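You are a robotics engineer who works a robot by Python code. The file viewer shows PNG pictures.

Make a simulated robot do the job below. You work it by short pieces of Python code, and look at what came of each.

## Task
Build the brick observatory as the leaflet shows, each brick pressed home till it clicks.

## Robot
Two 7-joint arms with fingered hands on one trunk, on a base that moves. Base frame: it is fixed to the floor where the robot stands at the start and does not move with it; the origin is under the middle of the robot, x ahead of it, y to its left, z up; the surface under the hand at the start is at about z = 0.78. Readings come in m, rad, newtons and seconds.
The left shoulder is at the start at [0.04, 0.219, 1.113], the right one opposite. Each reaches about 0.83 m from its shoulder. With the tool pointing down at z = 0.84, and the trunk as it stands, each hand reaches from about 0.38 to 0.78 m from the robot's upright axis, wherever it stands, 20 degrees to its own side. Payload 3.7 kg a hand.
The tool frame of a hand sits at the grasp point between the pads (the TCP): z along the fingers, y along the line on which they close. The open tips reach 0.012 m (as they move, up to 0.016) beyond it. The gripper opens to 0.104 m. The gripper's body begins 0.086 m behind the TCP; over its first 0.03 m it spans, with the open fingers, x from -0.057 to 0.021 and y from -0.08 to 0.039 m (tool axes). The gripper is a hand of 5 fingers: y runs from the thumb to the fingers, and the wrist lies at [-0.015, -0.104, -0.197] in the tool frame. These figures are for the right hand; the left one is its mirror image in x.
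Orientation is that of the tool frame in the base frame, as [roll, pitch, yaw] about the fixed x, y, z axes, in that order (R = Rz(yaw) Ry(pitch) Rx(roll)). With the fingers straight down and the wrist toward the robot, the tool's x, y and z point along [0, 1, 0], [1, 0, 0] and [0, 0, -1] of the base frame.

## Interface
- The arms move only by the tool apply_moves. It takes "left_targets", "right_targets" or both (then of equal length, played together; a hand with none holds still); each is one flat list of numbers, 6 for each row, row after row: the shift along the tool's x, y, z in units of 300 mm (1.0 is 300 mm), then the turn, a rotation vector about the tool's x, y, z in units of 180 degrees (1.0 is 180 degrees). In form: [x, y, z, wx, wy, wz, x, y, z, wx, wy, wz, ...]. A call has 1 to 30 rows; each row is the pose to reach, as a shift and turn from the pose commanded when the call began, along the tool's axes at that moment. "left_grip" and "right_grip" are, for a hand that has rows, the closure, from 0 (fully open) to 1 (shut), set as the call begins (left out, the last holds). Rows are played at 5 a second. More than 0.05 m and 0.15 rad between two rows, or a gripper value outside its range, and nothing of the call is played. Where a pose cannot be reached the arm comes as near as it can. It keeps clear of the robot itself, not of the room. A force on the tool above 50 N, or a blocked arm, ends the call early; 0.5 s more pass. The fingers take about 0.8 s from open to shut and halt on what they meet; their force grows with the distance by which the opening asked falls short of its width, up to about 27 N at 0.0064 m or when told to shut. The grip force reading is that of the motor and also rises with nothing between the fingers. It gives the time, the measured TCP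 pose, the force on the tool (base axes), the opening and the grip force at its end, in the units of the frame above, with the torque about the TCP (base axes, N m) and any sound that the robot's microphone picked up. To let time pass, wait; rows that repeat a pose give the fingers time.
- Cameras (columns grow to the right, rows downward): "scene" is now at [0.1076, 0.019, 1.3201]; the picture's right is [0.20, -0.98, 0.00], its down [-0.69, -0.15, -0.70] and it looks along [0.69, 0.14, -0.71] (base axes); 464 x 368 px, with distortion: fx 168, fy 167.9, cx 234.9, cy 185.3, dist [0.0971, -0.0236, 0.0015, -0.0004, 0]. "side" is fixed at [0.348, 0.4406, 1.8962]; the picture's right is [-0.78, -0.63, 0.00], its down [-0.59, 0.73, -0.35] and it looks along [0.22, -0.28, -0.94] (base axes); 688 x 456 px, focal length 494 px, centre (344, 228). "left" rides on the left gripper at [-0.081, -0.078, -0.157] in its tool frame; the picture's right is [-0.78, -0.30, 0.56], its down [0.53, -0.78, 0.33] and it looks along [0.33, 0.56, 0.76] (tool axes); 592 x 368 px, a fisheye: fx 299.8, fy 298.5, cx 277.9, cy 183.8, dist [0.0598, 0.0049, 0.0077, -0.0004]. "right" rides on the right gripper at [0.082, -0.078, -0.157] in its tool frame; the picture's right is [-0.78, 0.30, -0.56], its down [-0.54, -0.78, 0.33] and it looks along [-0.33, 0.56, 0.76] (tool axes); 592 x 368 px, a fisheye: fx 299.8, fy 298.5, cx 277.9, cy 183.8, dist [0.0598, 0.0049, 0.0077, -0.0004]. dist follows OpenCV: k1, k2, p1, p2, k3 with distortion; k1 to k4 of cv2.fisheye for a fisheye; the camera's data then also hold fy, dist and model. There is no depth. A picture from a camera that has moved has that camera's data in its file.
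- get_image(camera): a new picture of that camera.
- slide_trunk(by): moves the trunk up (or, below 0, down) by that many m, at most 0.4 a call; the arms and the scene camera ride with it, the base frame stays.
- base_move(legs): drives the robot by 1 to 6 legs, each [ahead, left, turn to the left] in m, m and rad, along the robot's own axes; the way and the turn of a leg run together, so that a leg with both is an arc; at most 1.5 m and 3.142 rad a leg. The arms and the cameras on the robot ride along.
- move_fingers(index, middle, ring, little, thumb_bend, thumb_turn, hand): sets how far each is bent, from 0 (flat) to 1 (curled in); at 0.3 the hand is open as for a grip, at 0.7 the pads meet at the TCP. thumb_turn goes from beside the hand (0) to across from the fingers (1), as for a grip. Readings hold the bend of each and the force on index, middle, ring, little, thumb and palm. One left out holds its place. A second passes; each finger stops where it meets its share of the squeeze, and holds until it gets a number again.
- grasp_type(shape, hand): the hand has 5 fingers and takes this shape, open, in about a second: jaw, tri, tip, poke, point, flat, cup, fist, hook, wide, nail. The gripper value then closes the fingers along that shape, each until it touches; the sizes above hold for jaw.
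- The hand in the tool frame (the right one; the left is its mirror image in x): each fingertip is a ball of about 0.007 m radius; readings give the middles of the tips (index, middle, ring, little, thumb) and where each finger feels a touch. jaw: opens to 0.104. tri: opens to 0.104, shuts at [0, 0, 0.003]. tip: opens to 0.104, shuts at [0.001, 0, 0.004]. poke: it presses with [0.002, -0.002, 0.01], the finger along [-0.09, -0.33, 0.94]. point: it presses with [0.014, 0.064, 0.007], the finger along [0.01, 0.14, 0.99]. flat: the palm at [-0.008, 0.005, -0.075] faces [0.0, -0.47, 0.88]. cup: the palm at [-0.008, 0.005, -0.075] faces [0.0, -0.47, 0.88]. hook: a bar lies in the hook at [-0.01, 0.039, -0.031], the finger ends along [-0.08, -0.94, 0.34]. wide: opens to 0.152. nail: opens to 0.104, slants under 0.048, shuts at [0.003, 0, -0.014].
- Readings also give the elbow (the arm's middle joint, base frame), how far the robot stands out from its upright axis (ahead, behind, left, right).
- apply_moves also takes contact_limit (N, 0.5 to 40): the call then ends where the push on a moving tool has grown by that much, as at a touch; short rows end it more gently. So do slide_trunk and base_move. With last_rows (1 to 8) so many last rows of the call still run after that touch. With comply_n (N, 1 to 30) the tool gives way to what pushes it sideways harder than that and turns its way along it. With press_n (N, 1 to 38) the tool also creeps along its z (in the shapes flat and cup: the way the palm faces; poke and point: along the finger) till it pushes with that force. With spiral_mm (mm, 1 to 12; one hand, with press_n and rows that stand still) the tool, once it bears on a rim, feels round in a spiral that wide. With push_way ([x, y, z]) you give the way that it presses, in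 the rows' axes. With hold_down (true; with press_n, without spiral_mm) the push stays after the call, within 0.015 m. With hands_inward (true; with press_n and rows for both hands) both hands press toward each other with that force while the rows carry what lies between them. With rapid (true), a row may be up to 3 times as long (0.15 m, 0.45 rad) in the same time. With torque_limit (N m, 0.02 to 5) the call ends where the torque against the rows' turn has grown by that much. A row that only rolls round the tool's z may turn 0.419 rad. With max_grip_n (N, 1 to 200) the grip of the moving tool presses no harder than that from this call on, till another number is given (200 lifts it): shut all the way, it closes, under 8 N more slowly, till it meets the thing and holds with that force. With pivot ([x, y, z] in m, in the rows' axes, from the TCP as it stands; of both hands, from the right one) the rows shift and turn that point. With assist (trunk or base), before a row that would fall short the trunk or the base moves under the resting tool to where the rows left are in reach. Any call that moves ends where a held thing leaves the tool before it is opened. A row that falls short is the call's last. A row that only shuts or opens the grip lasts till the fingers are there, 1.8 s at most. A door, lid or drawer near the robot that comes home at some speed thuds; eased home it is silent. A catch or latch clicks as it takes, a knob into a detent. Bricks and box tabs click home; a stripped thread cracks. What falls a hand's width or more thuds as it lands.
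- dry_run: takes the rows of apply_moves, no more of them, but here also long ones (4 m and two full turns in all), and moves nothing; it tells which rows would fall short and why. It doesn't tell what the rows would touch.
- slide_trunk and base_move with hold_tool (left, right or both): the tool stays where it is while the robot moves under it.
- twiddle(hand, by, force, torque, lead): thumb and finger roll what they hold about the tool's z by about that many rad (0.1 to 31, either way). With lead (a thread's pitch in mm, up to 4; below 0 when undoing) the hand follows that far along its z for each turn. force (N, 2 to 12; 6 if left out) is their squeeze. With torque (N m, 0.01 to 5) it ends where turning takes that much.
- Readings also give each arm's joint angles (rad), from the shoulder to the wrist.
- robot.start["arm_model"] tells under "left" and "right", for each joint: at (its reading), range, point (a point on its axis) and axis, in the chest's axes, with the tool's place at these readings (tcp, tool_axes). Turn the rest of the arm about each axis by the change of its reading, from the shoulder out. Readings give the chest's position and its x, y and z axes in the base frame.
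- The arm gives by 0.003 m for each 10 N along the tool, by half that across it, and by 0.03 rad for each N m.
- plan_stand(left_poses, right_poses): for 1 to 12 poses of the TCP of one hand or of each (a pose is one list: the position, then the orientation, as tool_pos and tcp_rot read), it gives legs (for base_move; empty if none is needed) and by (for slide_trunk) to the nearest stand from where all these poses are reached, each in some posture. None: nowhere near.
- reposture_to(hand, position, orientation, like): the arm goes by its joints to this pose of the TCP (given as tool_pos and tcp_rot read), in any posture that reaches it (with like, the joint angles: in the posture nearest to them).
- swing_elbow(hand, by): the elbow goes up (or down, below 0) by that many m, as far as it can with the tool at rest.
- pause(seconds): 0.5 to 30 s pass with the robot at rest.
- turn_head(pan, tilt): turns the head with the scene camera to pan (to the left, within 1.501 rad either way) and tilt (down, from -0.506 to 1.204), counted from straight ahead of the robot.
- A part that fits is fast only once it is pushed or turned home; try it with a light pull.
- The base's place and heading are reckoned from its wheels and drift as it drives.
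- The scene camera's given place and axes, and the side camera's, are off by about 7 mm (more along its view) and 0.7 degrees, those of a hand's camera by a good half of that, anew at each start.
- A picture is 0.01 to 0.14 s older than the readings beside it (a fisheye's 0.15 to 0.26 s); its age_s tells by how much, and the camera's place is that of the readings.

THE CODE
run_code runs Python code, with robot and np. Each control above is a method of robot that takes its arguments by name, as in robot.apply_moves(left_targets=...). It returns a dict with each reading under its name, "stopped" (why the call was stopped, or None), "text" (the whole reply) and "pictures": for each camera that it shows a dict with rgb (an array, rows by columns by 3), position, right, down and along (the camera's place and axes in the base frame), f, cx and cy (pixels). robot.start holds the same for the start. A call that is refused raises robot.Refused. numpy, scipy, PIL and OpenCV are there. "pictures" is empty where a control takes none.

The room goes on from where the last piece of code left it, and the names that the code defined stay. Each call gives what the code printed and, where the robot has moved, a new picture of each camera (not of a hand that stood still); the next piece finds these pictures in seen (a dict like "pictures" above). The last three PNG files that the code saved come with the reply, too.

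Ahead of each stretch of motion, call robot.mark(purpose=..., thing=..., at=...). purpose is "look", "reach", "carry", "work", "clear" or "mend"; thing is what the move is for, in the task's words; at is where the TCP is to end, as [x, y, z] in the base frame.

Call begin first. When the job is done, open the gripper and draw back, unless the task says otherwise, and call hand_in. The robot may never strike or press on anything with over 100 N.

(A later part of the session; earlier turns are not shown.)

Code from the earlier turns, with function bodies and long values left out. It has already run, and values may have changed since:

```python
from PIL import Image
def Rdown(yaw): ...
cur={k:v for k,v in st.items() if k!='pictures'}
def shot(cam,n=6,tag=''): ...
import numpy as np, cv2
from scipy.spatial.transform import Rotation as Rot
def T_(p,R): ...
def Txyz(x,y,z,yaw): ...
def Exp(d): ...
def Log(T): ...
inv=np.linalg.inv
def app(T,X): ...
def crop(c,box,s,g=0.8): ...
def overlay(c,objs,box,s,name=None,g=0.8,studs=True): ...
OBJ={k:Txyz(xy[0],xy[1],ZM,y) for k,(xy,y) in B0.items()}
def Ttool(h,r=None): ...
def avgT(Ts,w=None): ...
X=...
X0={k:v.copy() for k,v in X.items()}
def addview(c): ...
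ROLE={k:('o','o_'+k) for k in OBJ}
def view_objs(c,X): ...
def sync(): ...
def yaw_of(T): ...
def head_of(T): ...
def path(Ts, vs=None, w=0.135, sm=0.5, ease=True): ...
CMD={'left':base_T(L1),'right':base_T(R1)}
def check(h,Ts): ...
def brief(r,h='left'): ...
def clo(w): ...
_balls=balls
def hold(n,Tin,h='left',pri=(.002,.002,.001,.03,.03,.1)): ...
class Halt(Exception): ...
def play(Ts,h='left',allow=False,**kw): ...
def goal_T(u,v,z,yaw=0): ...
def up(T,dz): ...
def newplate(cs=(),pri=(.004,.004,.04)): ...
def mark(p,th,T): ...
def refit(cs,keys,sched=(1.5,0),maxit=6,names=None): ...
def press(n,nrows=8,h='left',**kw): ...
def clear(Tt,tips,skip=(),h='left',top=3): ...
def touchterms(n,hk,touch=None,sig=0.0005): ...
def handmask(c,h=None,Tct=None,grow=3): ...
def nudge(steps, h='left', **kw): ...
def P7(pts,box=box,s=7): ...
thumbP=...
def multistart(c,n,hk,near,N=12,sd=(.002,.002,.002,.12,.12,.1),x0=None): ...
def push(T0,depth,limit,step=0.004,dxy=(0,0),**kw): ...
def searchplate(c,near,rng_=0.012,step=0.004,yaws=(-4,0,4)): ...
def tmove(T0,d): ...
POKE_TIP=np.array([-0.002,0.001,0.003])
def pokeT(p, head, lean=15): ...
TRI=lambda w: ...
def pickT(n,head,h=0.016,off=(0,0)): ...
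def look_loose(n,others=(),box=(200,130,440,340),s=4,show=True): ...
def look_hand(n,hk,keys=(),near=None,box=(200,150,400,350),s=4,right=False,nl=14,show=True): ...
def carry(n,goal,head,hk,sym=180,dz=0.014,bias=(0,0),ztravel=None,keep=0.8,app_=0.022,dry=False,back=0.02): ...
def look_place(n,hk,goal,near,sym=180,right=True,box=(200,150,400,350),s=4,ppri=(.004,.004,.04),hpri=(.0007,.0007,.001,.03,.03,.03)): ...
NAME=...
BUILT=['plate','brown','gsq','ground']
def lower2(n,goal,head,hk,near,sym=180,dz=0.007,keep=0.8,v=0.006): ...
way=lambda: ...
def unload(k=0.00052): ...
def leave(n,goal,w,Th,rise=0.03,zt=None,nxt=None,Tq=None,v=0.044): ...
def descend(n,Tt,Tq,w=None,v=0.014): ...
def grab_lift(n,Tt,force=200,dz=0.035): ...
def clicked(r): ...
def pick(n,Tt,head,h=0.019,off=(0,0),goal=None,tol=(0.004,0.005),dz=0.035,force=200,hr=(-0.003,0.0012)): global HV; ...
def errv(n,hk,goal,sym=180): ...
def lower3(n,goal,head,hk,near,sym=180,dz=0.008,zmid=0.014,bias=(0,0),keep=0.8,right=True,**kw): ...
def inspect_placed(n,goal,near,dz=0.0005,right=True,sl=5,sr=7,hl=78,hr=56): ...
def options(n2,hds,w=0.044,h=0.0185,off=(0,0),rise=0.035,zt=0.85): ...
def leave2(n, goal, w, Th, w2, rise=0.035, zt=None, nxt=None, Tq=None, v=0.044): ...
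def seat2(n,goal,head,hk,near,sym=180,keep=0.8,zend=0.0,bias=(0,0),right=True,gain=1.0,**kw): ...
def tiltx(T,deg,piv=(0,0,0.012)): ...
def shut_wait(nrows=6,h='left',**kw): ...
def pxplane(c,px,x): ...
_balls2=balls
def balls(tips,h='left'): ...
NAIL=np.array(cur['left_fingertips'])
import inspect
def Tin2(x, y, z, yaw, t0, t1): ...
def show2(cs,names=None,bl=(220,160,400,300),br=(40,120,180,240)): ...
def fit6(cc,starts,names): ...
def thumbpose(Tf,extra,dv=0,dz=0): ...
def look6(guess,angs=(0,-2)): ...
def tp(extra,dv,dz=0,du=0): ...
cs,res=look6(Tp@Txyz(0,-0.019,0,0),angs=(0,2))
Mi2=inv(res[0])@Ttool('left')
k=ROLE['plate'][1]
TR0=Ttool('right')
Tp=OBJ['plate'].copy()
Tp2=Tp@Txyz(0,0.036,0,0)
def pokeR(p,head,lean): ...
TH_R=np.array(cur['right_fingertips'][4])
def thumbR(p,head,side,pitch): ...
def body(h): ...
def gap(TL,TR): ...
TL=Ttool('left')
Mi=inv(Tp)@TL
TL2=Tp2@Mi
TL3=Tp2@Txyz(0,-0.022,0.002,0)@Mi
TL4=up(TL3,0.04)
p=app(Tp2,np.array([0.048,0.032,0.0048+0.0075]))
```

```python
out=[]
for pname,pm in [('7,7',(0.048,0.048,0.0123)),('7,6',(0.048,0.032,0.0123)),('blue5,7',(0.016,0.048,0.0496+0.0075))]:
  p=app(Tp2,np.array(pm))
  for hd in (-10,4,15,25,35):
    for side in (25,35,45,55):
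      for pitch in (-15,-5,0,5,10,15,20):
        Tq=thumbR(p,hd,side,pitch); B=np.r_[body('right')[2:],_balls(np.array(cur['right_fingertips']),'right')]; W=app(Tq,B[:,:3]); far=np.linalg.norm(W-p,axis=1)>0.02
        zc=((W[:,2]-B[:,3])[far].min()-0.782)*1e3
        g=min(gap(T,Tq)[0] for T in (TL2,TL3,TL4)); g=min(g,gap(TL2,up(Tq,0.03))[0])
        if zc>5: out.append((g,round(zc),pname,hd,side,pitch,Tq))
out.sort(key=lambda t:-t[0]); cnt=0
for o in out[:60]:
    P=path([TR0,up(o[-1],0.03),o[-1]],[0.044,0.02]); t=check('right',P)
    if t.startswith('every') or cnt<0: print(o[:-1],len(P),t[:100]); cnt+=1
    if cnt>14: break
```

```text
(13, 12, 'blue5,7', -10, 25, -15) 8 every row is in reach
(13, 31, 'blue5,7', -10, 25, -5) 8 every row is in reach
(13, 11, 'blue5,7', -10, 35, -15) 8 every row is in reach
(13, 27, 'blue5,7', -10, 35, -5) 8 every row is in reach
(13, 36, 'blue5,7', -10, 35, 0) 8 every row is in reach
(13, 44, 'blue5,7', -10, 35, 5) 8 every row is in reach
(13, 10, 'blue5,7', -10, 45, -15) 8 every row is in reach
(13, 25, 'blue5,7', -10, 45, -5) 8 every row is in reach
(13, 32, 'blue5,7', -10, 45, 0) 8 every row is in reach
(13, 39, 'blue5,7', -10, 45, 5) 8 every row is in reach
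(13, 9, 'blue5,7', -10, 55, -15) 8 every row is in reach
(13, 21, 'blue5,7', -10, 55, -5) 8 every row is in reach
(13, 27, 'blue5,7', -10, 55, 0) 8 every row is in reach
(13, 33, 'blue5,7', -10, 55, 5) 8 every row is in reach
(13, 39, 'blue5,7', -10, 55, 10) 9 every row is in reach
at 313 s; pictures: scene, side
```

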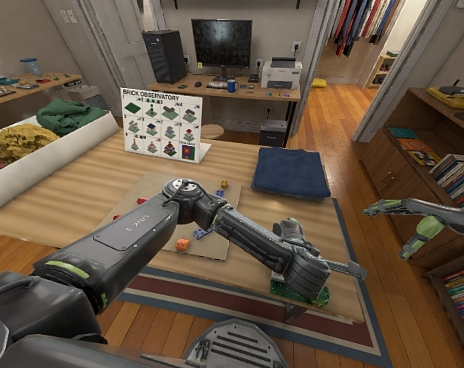

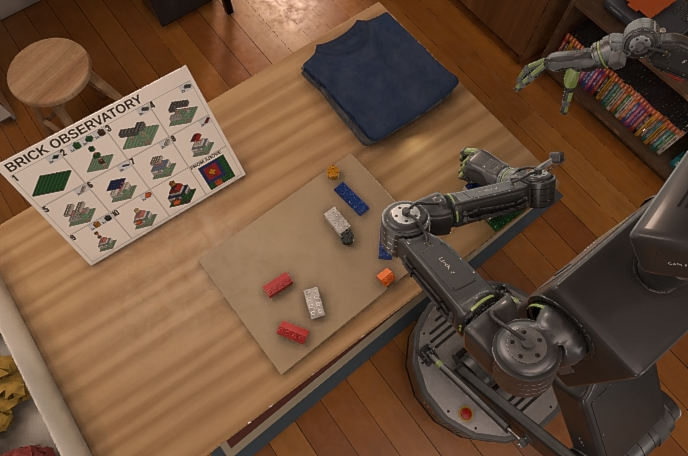

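```python
def gap2(TL,TR):
    A=np.r_[body('left'),balls(cur['left_fingertips'])]; B=body('right')
    d=np.linalg.norm(app(TL,A[:,:3])[:,None]-app(TR,B[:,:3])[None],axis=2)-A[:,3][:,None]-B[:,3][None]; i,j=np.unravel_index(d.argmin(),d.shape); return round(d.min()*1e3),int(i),int(j),round(d[0,0]*1e3)
p=app(Tp2,np.array((0.016,0.048,0.0571)))
for hd,side,pitch in [(4,27,0),(4,35,0),(4,35,-5),(4,42,0),(4,42,-5),(4,50,0),(-5,42,-5),(12,42,0),(12,50,0)]:
    Tq=thumbR(p,hd,side,pitch); P=path([TR0,up(Tq,0.02),Tq],[0.044,0.02])
    print(hd,side,pitch,len(P),Tq[:3,3],[gap2(T,Tq) for T in (TL2,TL3,TL4)],gap2(TL2,up(Tq,0.02)),min(gap2(TL2,T)[0] for T in P),check('right',P)[:100])
```

```text
4 27 0 8 [ 0.5087 -0.2223  0.8412] [(20, 5, 6, 56), (25, 5, 6, 69), (25, 13, 5, 50)] (25, 5, 6, 71) 20 every row is in reach
4 35 0 8 [ 0.5087 -0.2226  0.8411] [(28, 5, 6, 51), (33, 5, 6, 66), (35, 13, 5, 48)] (31, 5, 6, 67) 28 every row is in reach
4 35 -5 8 [ 0.5085 -0.2196  0.8368] [(26, 5, 6, 62), (33, 5, 6, 78), (33, 15, 5, 61)] (29, 5, 6, 76) 26 every row is in reach
4 42 0 8 [ 0.5087 -0.2228  0.8409] [(34, 5, 6, 51), (40, 5, 6, 67), (43, 15, 5, 50)] (36, 5, 6, 65) 34 every row is in reach
4 42 -5 8 [ 0.5084 -0.2193  0.837 ] [(31, 13, 5, 61), (39, 13, 5, 79), (41, 16, 5, 64)] (34, 5, 6, 75) 31 every row is in reach
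4 50 0 8 [ 0.5087 -0.223   0.8407] [(41, 13, 5, 53), (48, 5, 6, 71), (51, 17, 5, 58)] (42, 5, 6, 66) 41 every row is in reach
-5 42 -5 8 [ 0.5087 -0.2287  0.837 ] [(37, 5, 6, 56), (42, 5, 6, 72), (50, 16, 5, 57)] (38, 5, 6, 70) 37 every row is in reach
12 42 0 8 [ 0.5078 -0.2145  0.8409] [(26, 13, 5, 56), (35, 13, 5, 72), (35, 15, 5, 57)] (32, 5, 6, 70) 26 every row is in reach
12 50 0 8 [ 0.5078 -0.2147  0.8407] [(30, 13, 5, 61), (39, 13, 5, 79), (43, 17, 5, 68)] (35, 12, 5, 73) 30 every row is in reach
at 313 s; pictures: scene, side
```

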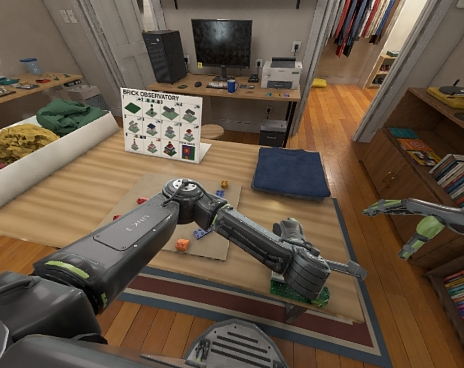

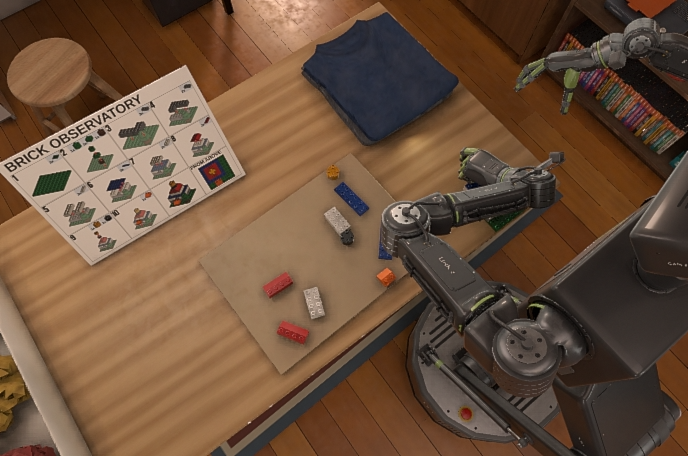

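```python
TL=Ttool('left'); CMD['left']=TL; Mi=inv(Tp)@TL; TL2=Tp@Txyz(0,0.037,0,0)@Mi
P=path([TL,TL2],[0.008]); print(len(P),check('left',P)); mark('mend','baseplate',TL2)
r=play(P,tag='mend',allow=True,contact_limit=12)
cs,res=look6(Ttool('left')@inv(Mi),angs=(0,))
Mi2=inv(res[0])@Ttool('left'); print((app(Mi2,np.array([cur['left_fingertips'][4]]))*1e3).round(1),Log(Mi2))
```

```text
7 every row is in reach
t 315.4 stop None p [ 0.4871 -0.1987  0.809 ] head -9.4 tilt 12.0 F [-0.8, -0.2, 0.2] M [-0.01, -0.02, 0.01] w 0.0459 gf 0.1 ff [0.1, 0.1, 0.0, 0.0, 1.1, 0.0]
   > left_touch: [-, -, -, -, [0.0017, -0.0372, -0.0167]]
   > left joints allow a turn about the tool's z of: [1.571, -1.396]
left 1.018 [ 0.4066 -0.1952  0.7794] [-2.6 -1.1 -2.7] [-2.4  0.2 -1.2]
right 0.577 [ 0.4068 -0.1917  0.7773] [-6.  -1.8 -4.8] [-0.4  1.  -4.8]
[[-14.3  43.3  40. ]] [-0.0184  0.0772  0.0328 -0.1626  3.0894  0.3892]
at 315 s; pictures: scene, left, side, a.png
```

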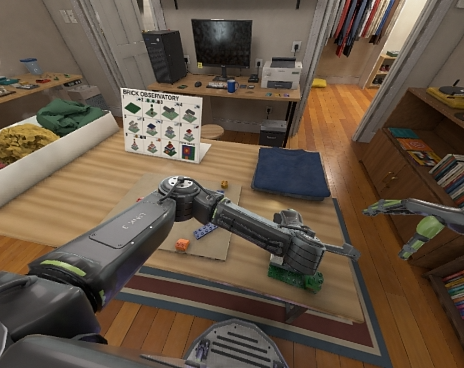

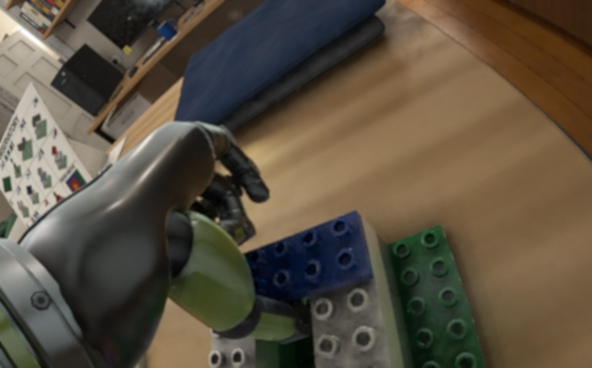

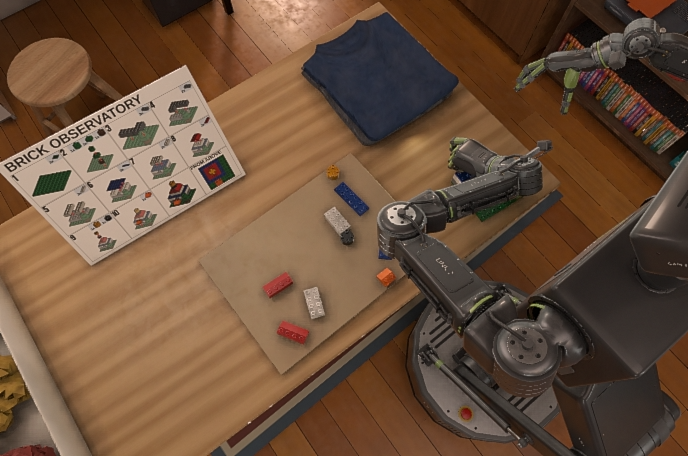

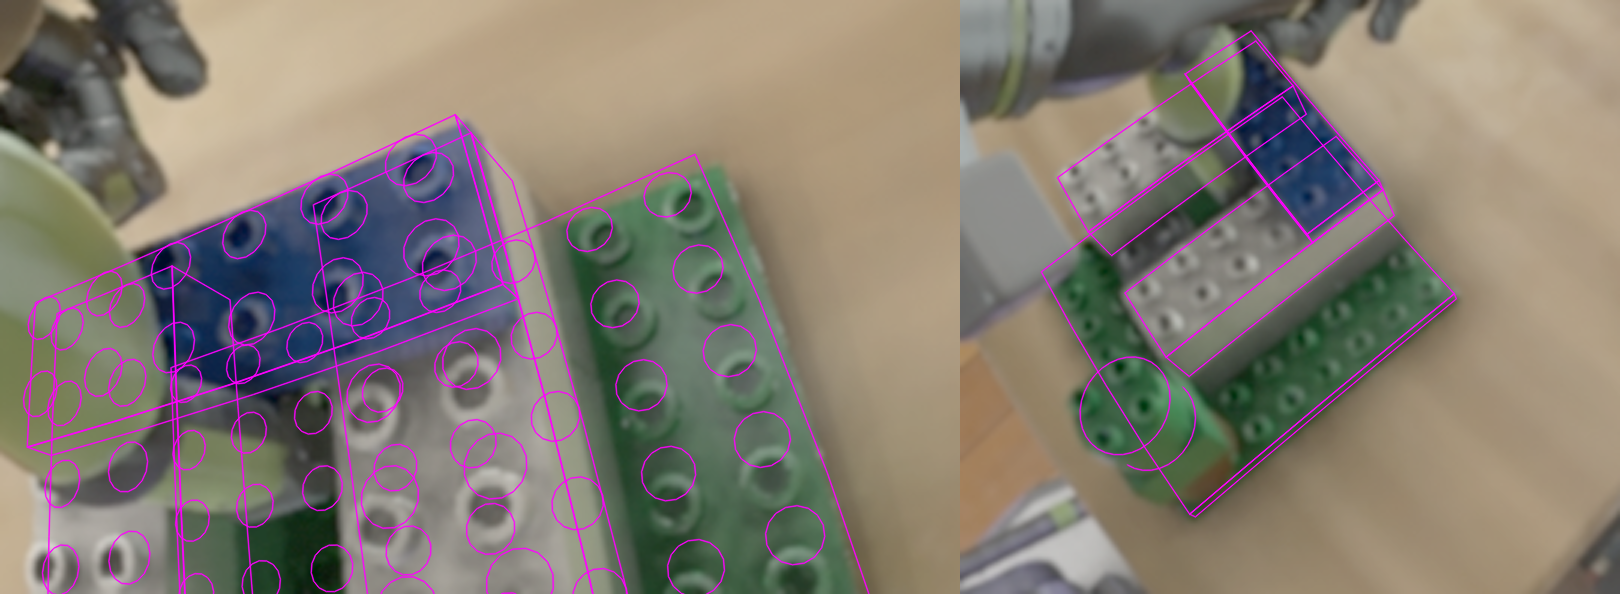

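```python
g=Ttool('left')@inv(Mi); pv=Txyz(-0.016,0.04,0,0); g=g@pv@Txyz(0,0,0,-6.5)@inv(pv)
cs,res=look6(g,angs=(0,))
Mi2=inv(res[0])@Ttool('left'); print((app(Mi2,np.array([cur['left_fingertips'][4],cur['left_touch'][4]]))*1e3).round(1),Log(Mi2),yaw_of(res[0]),yaw_of(res[1]))
```

```text
left 0.610 [ 0.4047 -0.1938  0.7829] [ 1.3 -1.6  0.8] [-0.2 -0.3  1.1]
right 0.424 [ 0.4066 -0.1942  0.7802] [ 1.   0.3 -1.9] [0.6 0.2 0.8]
[[-16.6  46.   34.8]
 [-18.2  39.5  34.9]] [-0.0233  0.0791  0.0264 -0.2778  3.1057  0.3326] -109.86522394682133 -110.0887533257286
at 315 s; pictures: a.png
```

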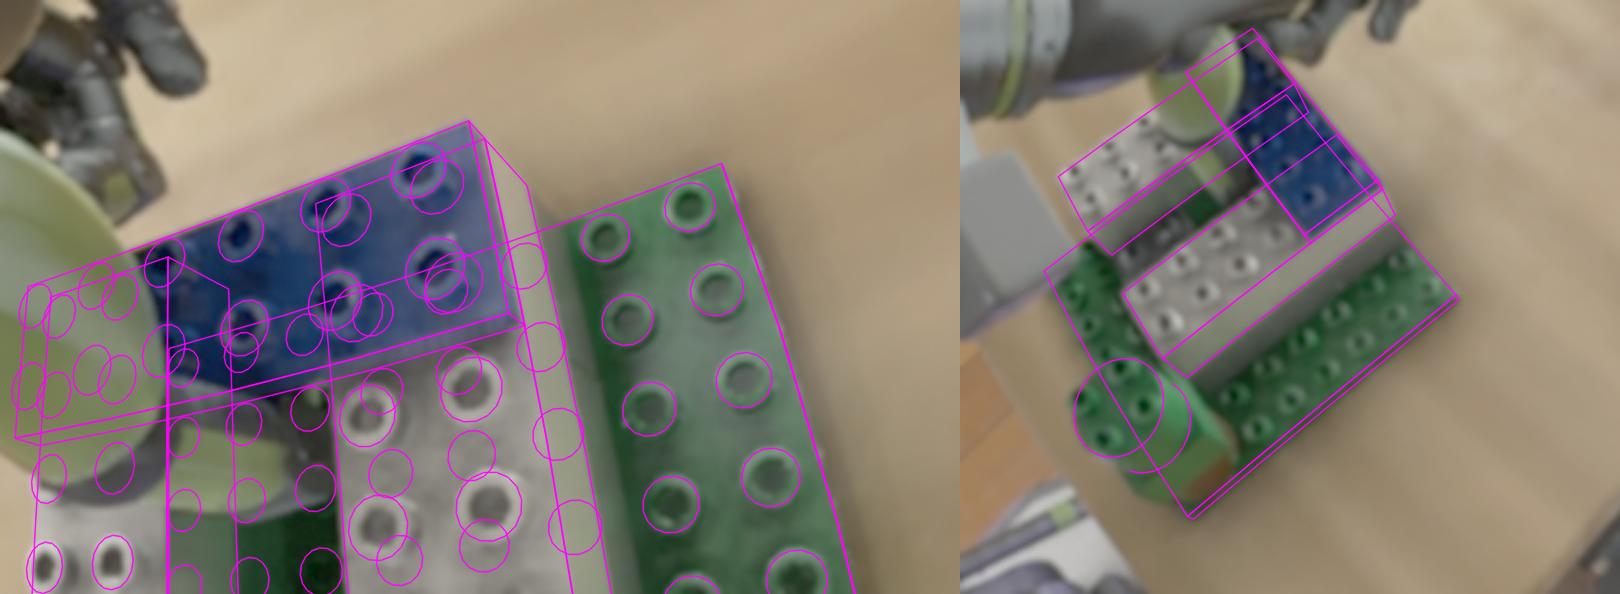

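```python
k=ROLE['plate'][1]; X[k][:]=[0.4052,-0.1939,np.radians(-109.9)]; X0[k]=X[k].copy(); sync(); Tp=OBJ['plate'].copy()
TL=Ttool('left'); Mi=inv(Tp)@TL; TL3=Tp@Txyz(0,-0.022,0.002,0)@Mi
TRpark=TR0.copy(); CMD['right']=TR0
p=app(Tp,np.array((0.0165,0.048,0.0571))); Tq=thumbR(p,-2,38,-3); Th=up(Tq,0.022)
P=path([TR0,Th,up(Tq,0.004)],[0.044,0.012],sm=0.35)
print(len(P),[gap2(T,Tq) for T in (TL,TL3,up(TL3,0.04))],min(gap2(TL,T)[0] for T in P),[clear(T,cur['right_fingertips'],h='right',top=1)[0][0] for T in P[-5:]])
t=check('right',P); print(t)
if t.startswith('every'):
    mark('mend','baseplate',Tq); r=play(P,'right',tag='steady',allow=True); print(r.get('right_touch'))
    shot('left',2); c=shot('left',8); Image.fromarray(crop(c,(200,100,500,368),3,0.55)).save('a.png')
```

```text
8 [(33, 5, 6, 51), (40, 5, 6, 66), (45, 15, 5, 48)] 34 [48.7, 20.1, 9.7, 2.7, -0.8]
every row is in reach
t 317.6 stop None p [ 0.5054 -0.2283  0.8435] head 0.1 tilt 37.8 F [0.3, 0.7, -0.7] M [0.01, 0.01, 0.0] w 0.1038 gf 0.0 ff [0.1, 0.0, 0.0, 0.0, 0.0, 0.0]
   > left_touch: [-, -, -, -, [0.0006, -0.0365, -0.0131]]
   > right joints allow a turn about the tool's z of: [5.934, -0.175]
None
at 318 s; pictures: scene, right, side, a.png
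```

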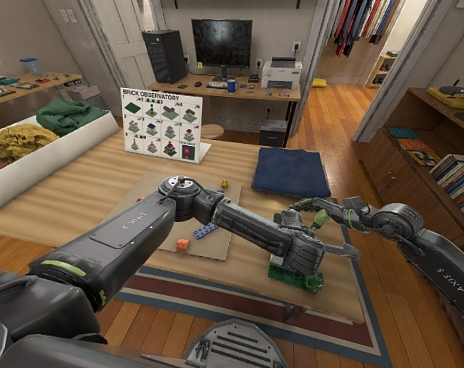

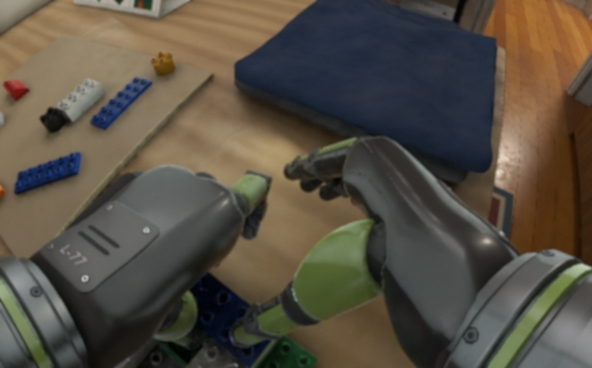

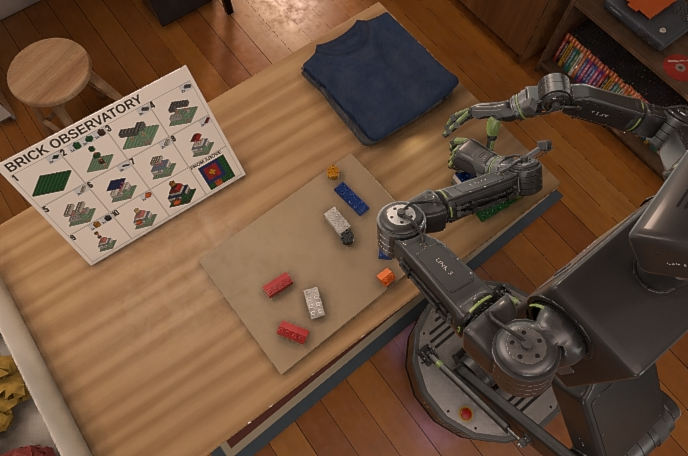

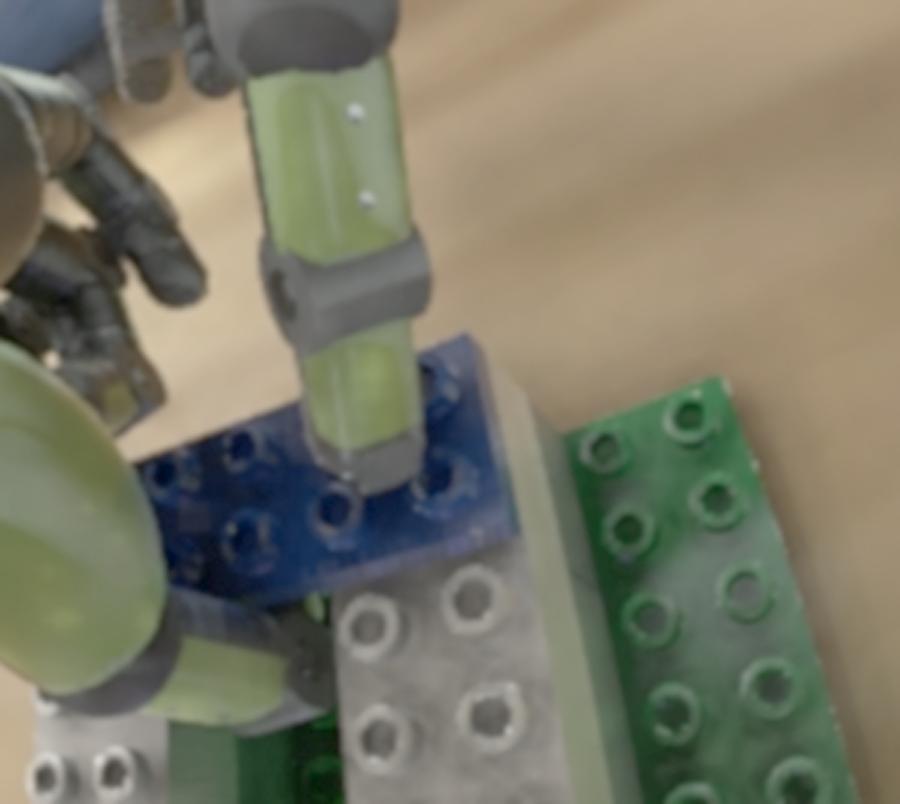

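```python
r=press(8,6,h='right',hold_down=True); print(r.get('right_touch'))
if r['right_wrist_force'][2]>5:
    TL=Ttool('left'); CMD['left']=TL; Mi=inv(Tp)@TL
    P=[Tp@Txyz(0,dv*1e-3,dz*1e-3,0)@Mi for dv,dz in [(-3,0),(-8,0.2),(-14,0.3),(-20,0.6),(-23,1.5)]]
    mark('clear',NAME['blue1'],P[-1]); r=play(P,tag='out',allow=True,contact_limit=12); print(r['right_wrist_force'])
    cs,res=look6(Tp,angs=(0,))
    Mi2=inv(res[0])@Ttool('left'); print((app(Mi2,np.array([cur['left_fingertips'][4]]))*1e3).round(1),yaw_of(res[0]))
```

```text
t 319.3 stop None p [ 0.5056 -0.2275  0.838 ] head -0.1 tilt 38.3 F [-0.9, 0.4, 8.6] M [0.04, 0.6, 0.04] w 0.098 gf 0.0 ff [0.0, 0.0, 0.0, 0.1, 8.5, 0.1]
   > left_mean force: [-0.4, -0.03, 0.0]
   > left_touch: [-, -, -, -, [-0.0001, -0.0409, -0.0281]]
   > right_mean force: [0.89, -1.07, 5.49]
   > right_still pressing with: 8
   > right_touch: [-, -, -, -, [-0.0036, -0.0686, 0.006]]
   > right joints allow a turn about the tool's z of: [5.934, -0.175]
[None, None, None, None, [-0.0036, -0.0686, 0.006]]
t 321.0 stop None p [ 0.4658 -0.1894  0.8102] head -9.4 tilt 12.1 F [0.6, 0.3, 1.2] M [0.01, -0.01, -0.01] w 0.0461 gf 0.1 ff [0.0, 1.8, 0.0, 0.0, 0.1, 0.1]
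   > left_touch: [-, [0.0087, 0.0018, -0.0249], -, -, -]
   > right_still pressing with: 8
   > right_touch: [-, -, -, -, [-0.005, -0.067, 0.0061]]
   > left joints allow a turn about the tool's z of: [1.571, -1.222]
[-2.7, 1.7, 8.6]
left 0.978 [ 0.4031 -0.1931  0.7797] [ 0.  -2.3 -2.4] [-3.5 -1.1  2. ]
right 0.493 [ 0.4027 -0.1956  0.7807] [ 2.5 -1.8 -1.4] [-0.2  0.2  3.1]
[[-16.5  23.8  40.1]] -107.82357703006794
at 321 s; pictures: scene, left, side, a.png
```

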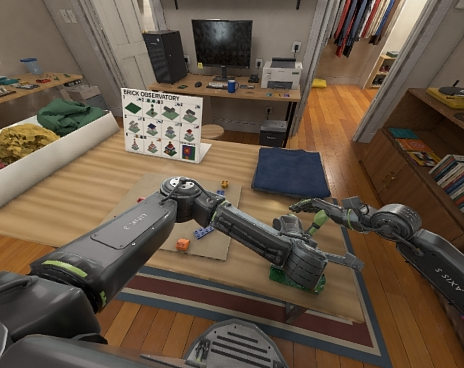

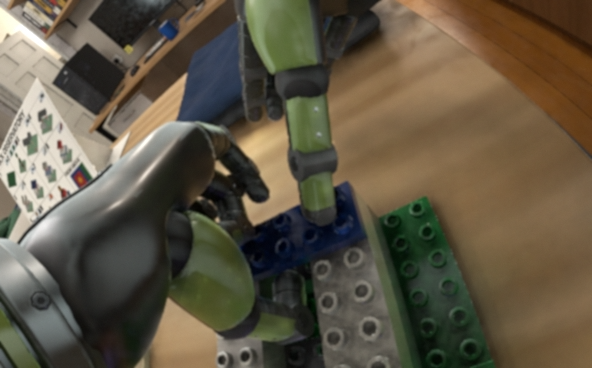

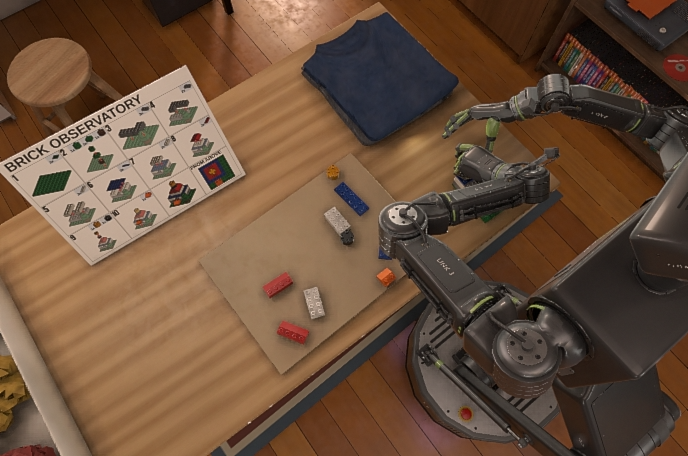

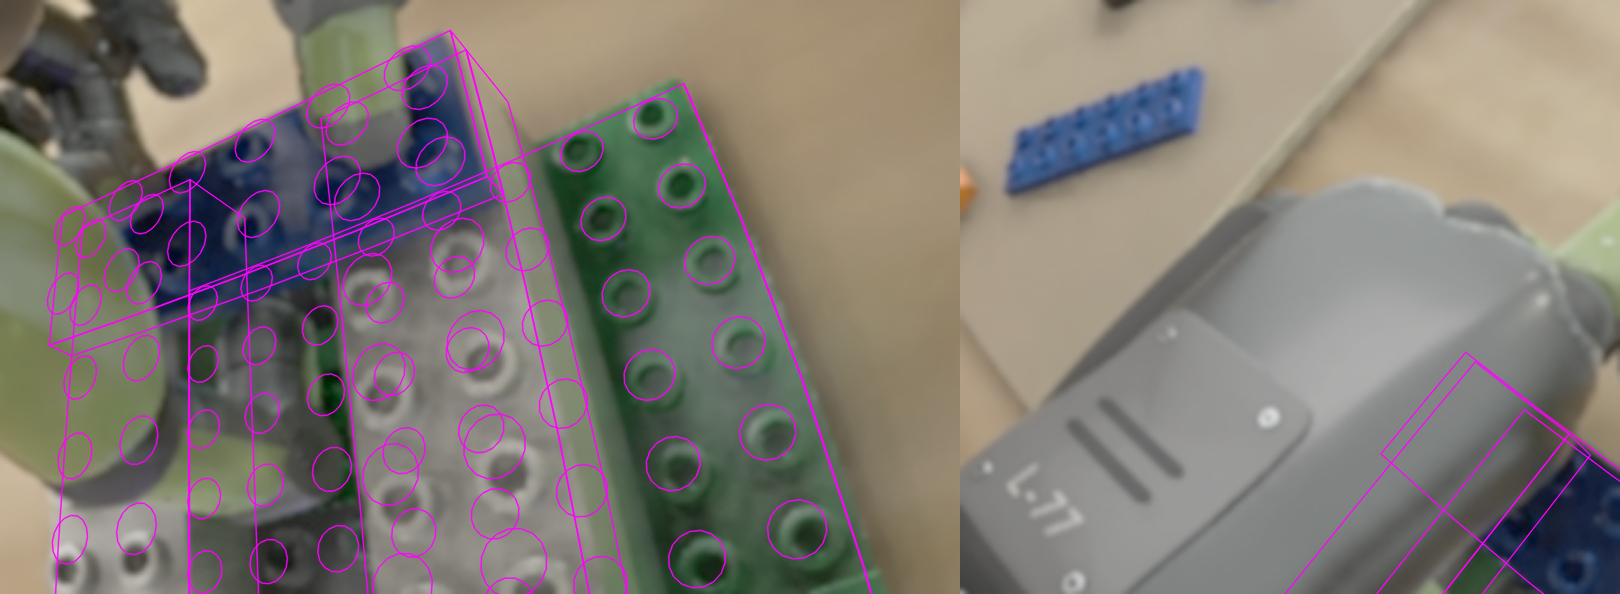

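```python
k=ROLE['plate'][1]; X[k][:]=[0.403,-0.1945,np.radians(-107.2)]; X0[k]=X[k].copy(); sync(); Tp=OBJ['plate'].copy()
n='blue3'; goal=(3,3,0.0384,0); hd=yaw_of(OBJ[n])+90; print(hd)
Tq=pickT(n,hd,h=-0.006); Th=up(Tq,0.028); print(clear(Tq,NAIL,skip=(n,)))
TL=Ttool('left'); CMD['left']=TL; vv=Tp[:3,1]
def sh(T,dv,dz): T=up(T,dz); T[:3,3]+=vv*dv; return T
A=[sh(TL,-0.001,0.004),sh(TL,-0.002,0.012),sh(TL,-0.002,0.022),sh(TL,-0.001,0.034)]
mid=avgT([A[-1],Th],[0.7,0.3]); mid[2,3]=0.858
P=path([A[-1],mid,Th],[0.044,0.044],sm=0.35)
print(len(P),check('left',A+P),[clear(T,cur['left_fingertips'],top=1)[0][0] for T in P])
TR=Ttool('right'); CMD['right']=TR
PR=path([TR,up(TR,0.02),TRpark],[0.015,0.04],sm=0.35); print(len(PR),check('right',PR))
mark('clear',NAME['blue1'],A[-1]); r=play(A,tag='leave',allow=True)
if r['stopped'] is None:
    CMD['right']=Ttool('right'); PR=PR+[PR[-1]]*(len(P)-len(PR)); P=P+[P[-1]]*(len(PR)-len(P))
    mark('reach',NAME[n],Tq); r=play(P,grip=clo(0.042),other=PR,tag='hover',allow=True); brief(r,'right')
    c,Tt=look_loose(n)
```

```text
33.58432444549584
[(24.1, 'black', [-3, 48, -43]), (34.8, 'orange', [36, 8, -50]), (37.0, 'w4F', [-3, 50, -48])]
9 every row is in reach [14.5, 20.8, 40.1, 59.1, 67.9, 38.3, 27.3, 21.9, 22.1]
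9 every row is in reach
t 323.0 stop None p [ 0.4661 -0.1892  0.8441] head -9.4 tilt 12.1 F [0.7, 0.2, -0.4] M [-0.04, 0.01, -0.03] w 0.0461 gf 0.1 ff [0.0, 0.0, 0.0, 0.0, 0.0, 0.0]
   > right_still pressing with: 8
   > right_touch: [-, -, -, -, [-0.007, -0.0651, 0.0063]]
   > left joints allow a turn about the tool's z of: [1.571, -1.222]
t 325.3 stop None p [0.5173 0.0704 0.8127] head 33.6 tilt 0.1 F [0.3, -0.3, 0.4] M [-0.02, -0.01, -0.04] w 0.0422 gf 0.1 ff [0.0, 0.0, 0.0, 0.0, 0.1, 0.0]
   > left joints allow a turn about the tool's z of: [1.745, -0.698]
   > right joints allow a turn about the tool's z of: [6.109, 0.0]
t 325.3 stop None p [ 0.4315 -0.397   0.9112] head 4.1 tilt 26.7 F [-0.4, -0.6, -0.4] M [-0.02, 0.04, 0.02] w 0.1 gf 0.0 ff [0.1, 0.0, 0.1, 0.0, 0.1, 0.0]
   > left joints allow a turn about the tool's z of: [1.745, -0.698]
   > right joints allow a turn about the tool's z of: [6.109, 0.0]
blue3 in tool [-0.0001  0.0008  0.0232] pos [0.5188 0.0708] yaw -56.4 chi {'red1': 0.7, 'blue2': 0.9, 'blue3': 0.6, 'w4F': 0.8, 'black': 0.9, 'yellow': 1.1}
at 325 s; pictures: scene, right, left, side, a.png
```

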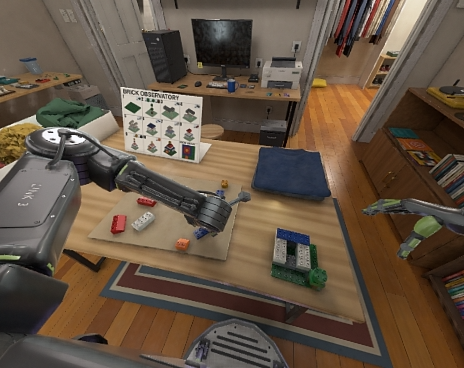

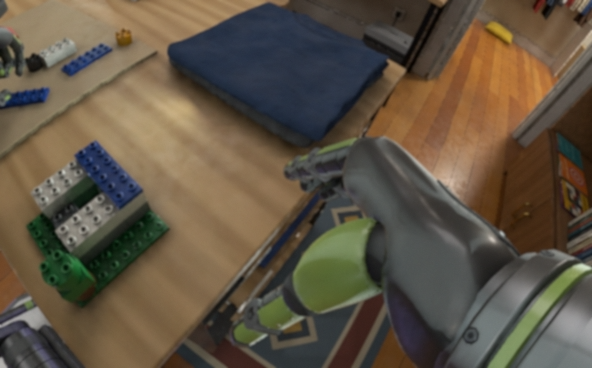

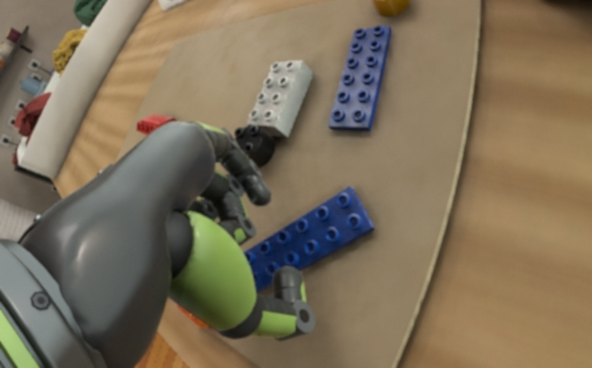

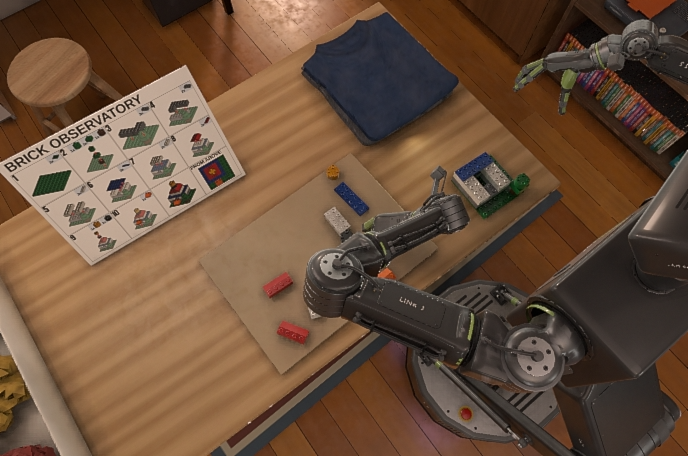

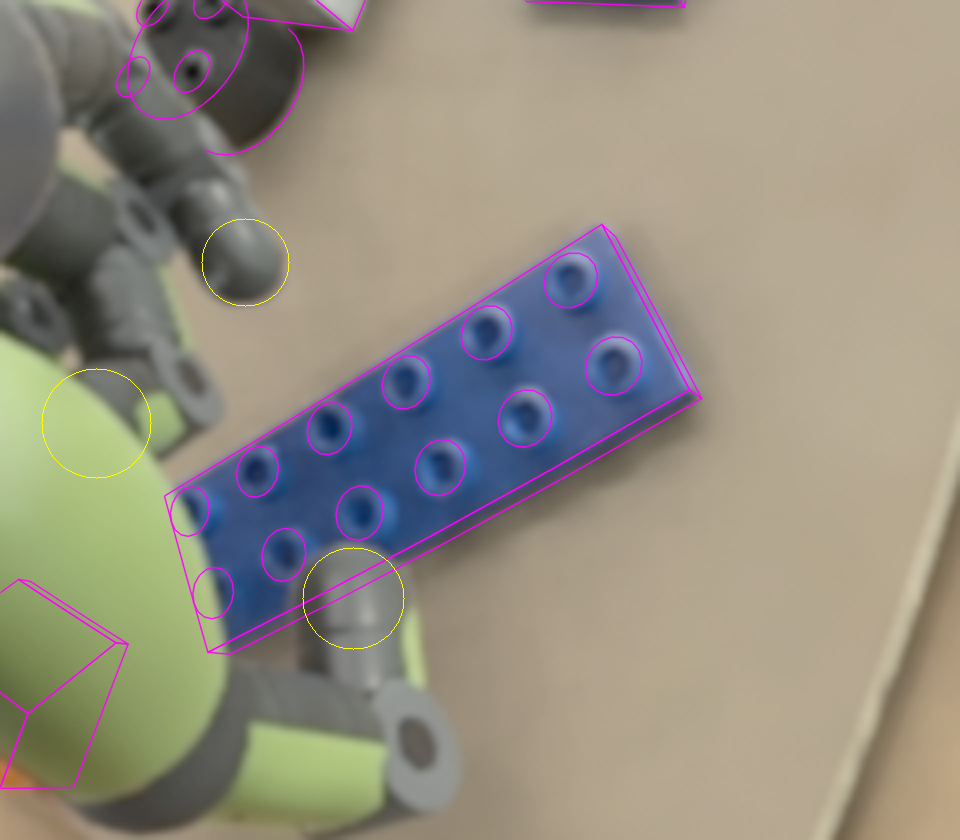

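```python
def nailpick(n,Tt,hd,goal,off=(0.0008,-0.0004)):
    Tq=pickT(n,hd,h=-0.005,off=off); mark('reach',NAME[n],Tq); CMD['left']=Tt
    r=play(path([Tt,avgT([Tt,Tq],[0.4,0.6]),Tq],[0.014,0.010]),tag='down',allow=True)
    r=press(3,5); c,Tt=look_loose(n,show=False)
    d=(inv(Tt)@OBJ[n])[:3,3]; tch=r.get('left_touch')
    if not(abs(d[0])<0.003 and abs(d[1])<0.003 and tch and tch[0] and tch[4]): raise Halt('off')
    mark('carry',NAME[n],up(goal_T(*goal),-0.005))
    r=shut_wait(6,max_grip_n=5,press_n=3,push_way=way()); CMD['left']=Ttool('left'); return c,Tt
hd=yaw_of(OBJ[n])+90
c,Tt=nailpick(n,Tt,hd,goal)
```

```text
t 326.7 stop None p [0.5196 0.0696 0.7838] head 33.6 tilt 0.2 F [-0.5, 0.7, -0.2] M [0.02, 0.05, -0.01] w 0.0422 gf 0.0 ff [0.0, 0.1, 0.0, 0.1, 0.0, 0.0]
   > left joints allow a turn about the tool's z of: [1.571, -0.698]
t 328.2 stop None p [0.5182 0.069  0.7802] head 33.9 tilt 0.3 F [-2.3, 0.6, 4.5] M [0.02, -0.06, 0.05] w 0.0427 gf 0.1 ff [3.3, 0.0, 0.0, 0.0, 1.7, 0.1]
   > left_mean force: [-0.05, -0.09, 1.76]
   > left_touch: [[-0.0038, 0.0244, -0.0071], -, -, -, [0.0014, -0.023, -0.0065]]
   > right_mean force: [-0.12, 0.01, 0.03]
   > left joints allow a turn about the tool's z of: [1.571, -0.698]
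blue3 in tool [ 0.0012  0.0003 -0.0083] pos [0.5189 0.0707] yaw -56.5 chi {'red1': 1.3, 'blue2': 0.6, 'blue3': 0.8, 'w4F': 0.9, 'black': 0.8}
t 329.9 stop None p [0.5182 0.0685 0.7799] head 33.8 tilt 0.1 F [-0.8, -0.9, 4.7] M [-0.05, 0.0, -0.05] w 0.0277 gf 5.1 ff [8.2, 0.1, 0.1, 0.0, 7.9, 0.1]
   > left_mean force: [-0.05, 0.1, 2.67]
   > left_touch: [[-0.0008, 0.0147, -0.0104], -, -, -, [-0.0006, -0.0171, -0.01]]
   > right_mean force: [0.15, -0.02, 0.08]
   > left joints allow a turn about the tool's z of: [1.571, -0.698]
[[-2.1, 20.4, -14.1], [9.0, -4.4, -53.1], [-1.0, -22.9, -15.2]]
at 330 s; pictures: scene, left, side
```

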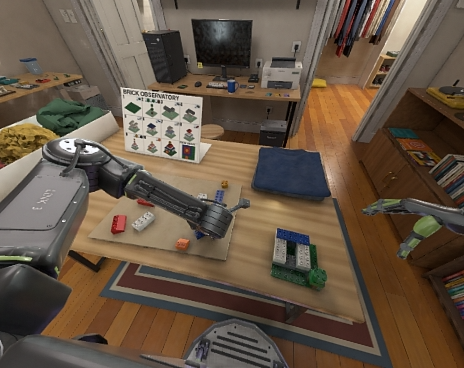

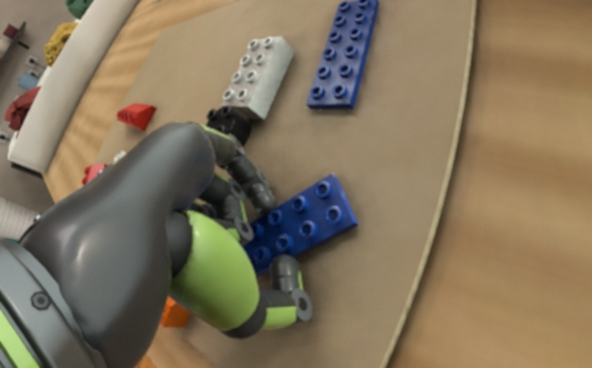

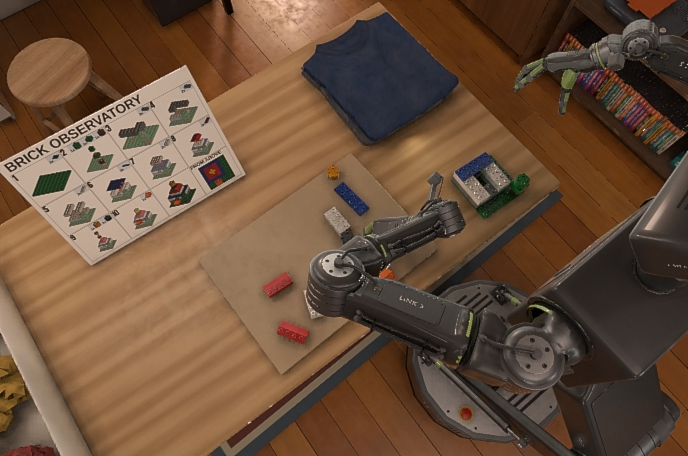

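```python
kp=newplate(pri=(.004,.004,.05)); cr=shot('right',12); addview(cr); cr['mask']=handmask(cr); cr['skip']=[m for m,r_ in ROLE.items() if r_[0]=='o' and m!='plate']
refit([cr],[kp],(2,1.5,1,0.5,0),6,names=BUILT); print(X[kp],np.degrees(X[kp][2]),{m:round(float(o['chi']),1) for m,o in cr['obs'].items()})
Image.fromarray(overlay(cr,[o for o in view_objs(cr,X) if o[0] in ('blue1','w6N','w6F','plate','ground')],(10,125,190,315),5,g=0.55,studs=False)).save('b.png')
T0=Ttool('left'); CMD['left']=T0
Tin=inv(Tt)@OBJ[n]
r=play([up(T0,z) for z in (0.004,0.012,0.020,0.029,0.036)],grip=1.0,max_grip_n=9,tag='lift',allow=True)
print(r.get('left_touch'),(np.array(r['left_fingertips'])[[0,4]]*1e3).round(1).tolist())
hk=hold(n,Tin,pri=(.003,.002,.003,.1,.15,.1)); HV=[]
cs=look_hand(n,hk,box=(200,130,400,330))
```

```text
[ 0.4063 -0.1986 -1.8869] -108.10872347867459 {'greyFL': 1.3, 'w6F': 0.8, 'greyM': 0.6, 'greyL': 0.9, 'gsq': 0.8, 'w6N': 0.6, 'blue1': 0.5, 'brown': 0.6, 'ground': 0.7, 'greyR': 0.9, 'plate': 1.1}
t 331.4 stop None p [0.5215 0.0704 0.8149] head 33.8 tilt 0.1 F [0.1, 0.5, -0.2] M [0.0, 0.01, 0.0] w 0.0264 gf 9.1 ff [8.2, 0.1, 0.1, 0.0, 8.3, 0.1]
   > left_touch: [[-0.0003, 0.0154, -0.01], -, -, -, [0.0004, -0.0168, -0.0086]]
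   > left joints allow a turn about the tool's z of: [1.745, -0.698]
[[-0.0003, 0.0154, -0.01], None, None, None, [0.0004, -0.0168, -0.0086]] [[-2.1, 20.4, -14.1], [-1.5, -22.1, -14.1]]
in hand [ 1.8 -1.1 -6.9] yaw 178.4 tilt [-7.6  0.4] sd [0.2 0.3 0.5] chi {'red1': 0.5, 'blue2': 0.5, 'blue3': 0.2, 'w4F': 0.8, 'black': 0.6, 'yellow': 0.8}
at 331 s; pictures: scene, left, side, b.png, a.png
```

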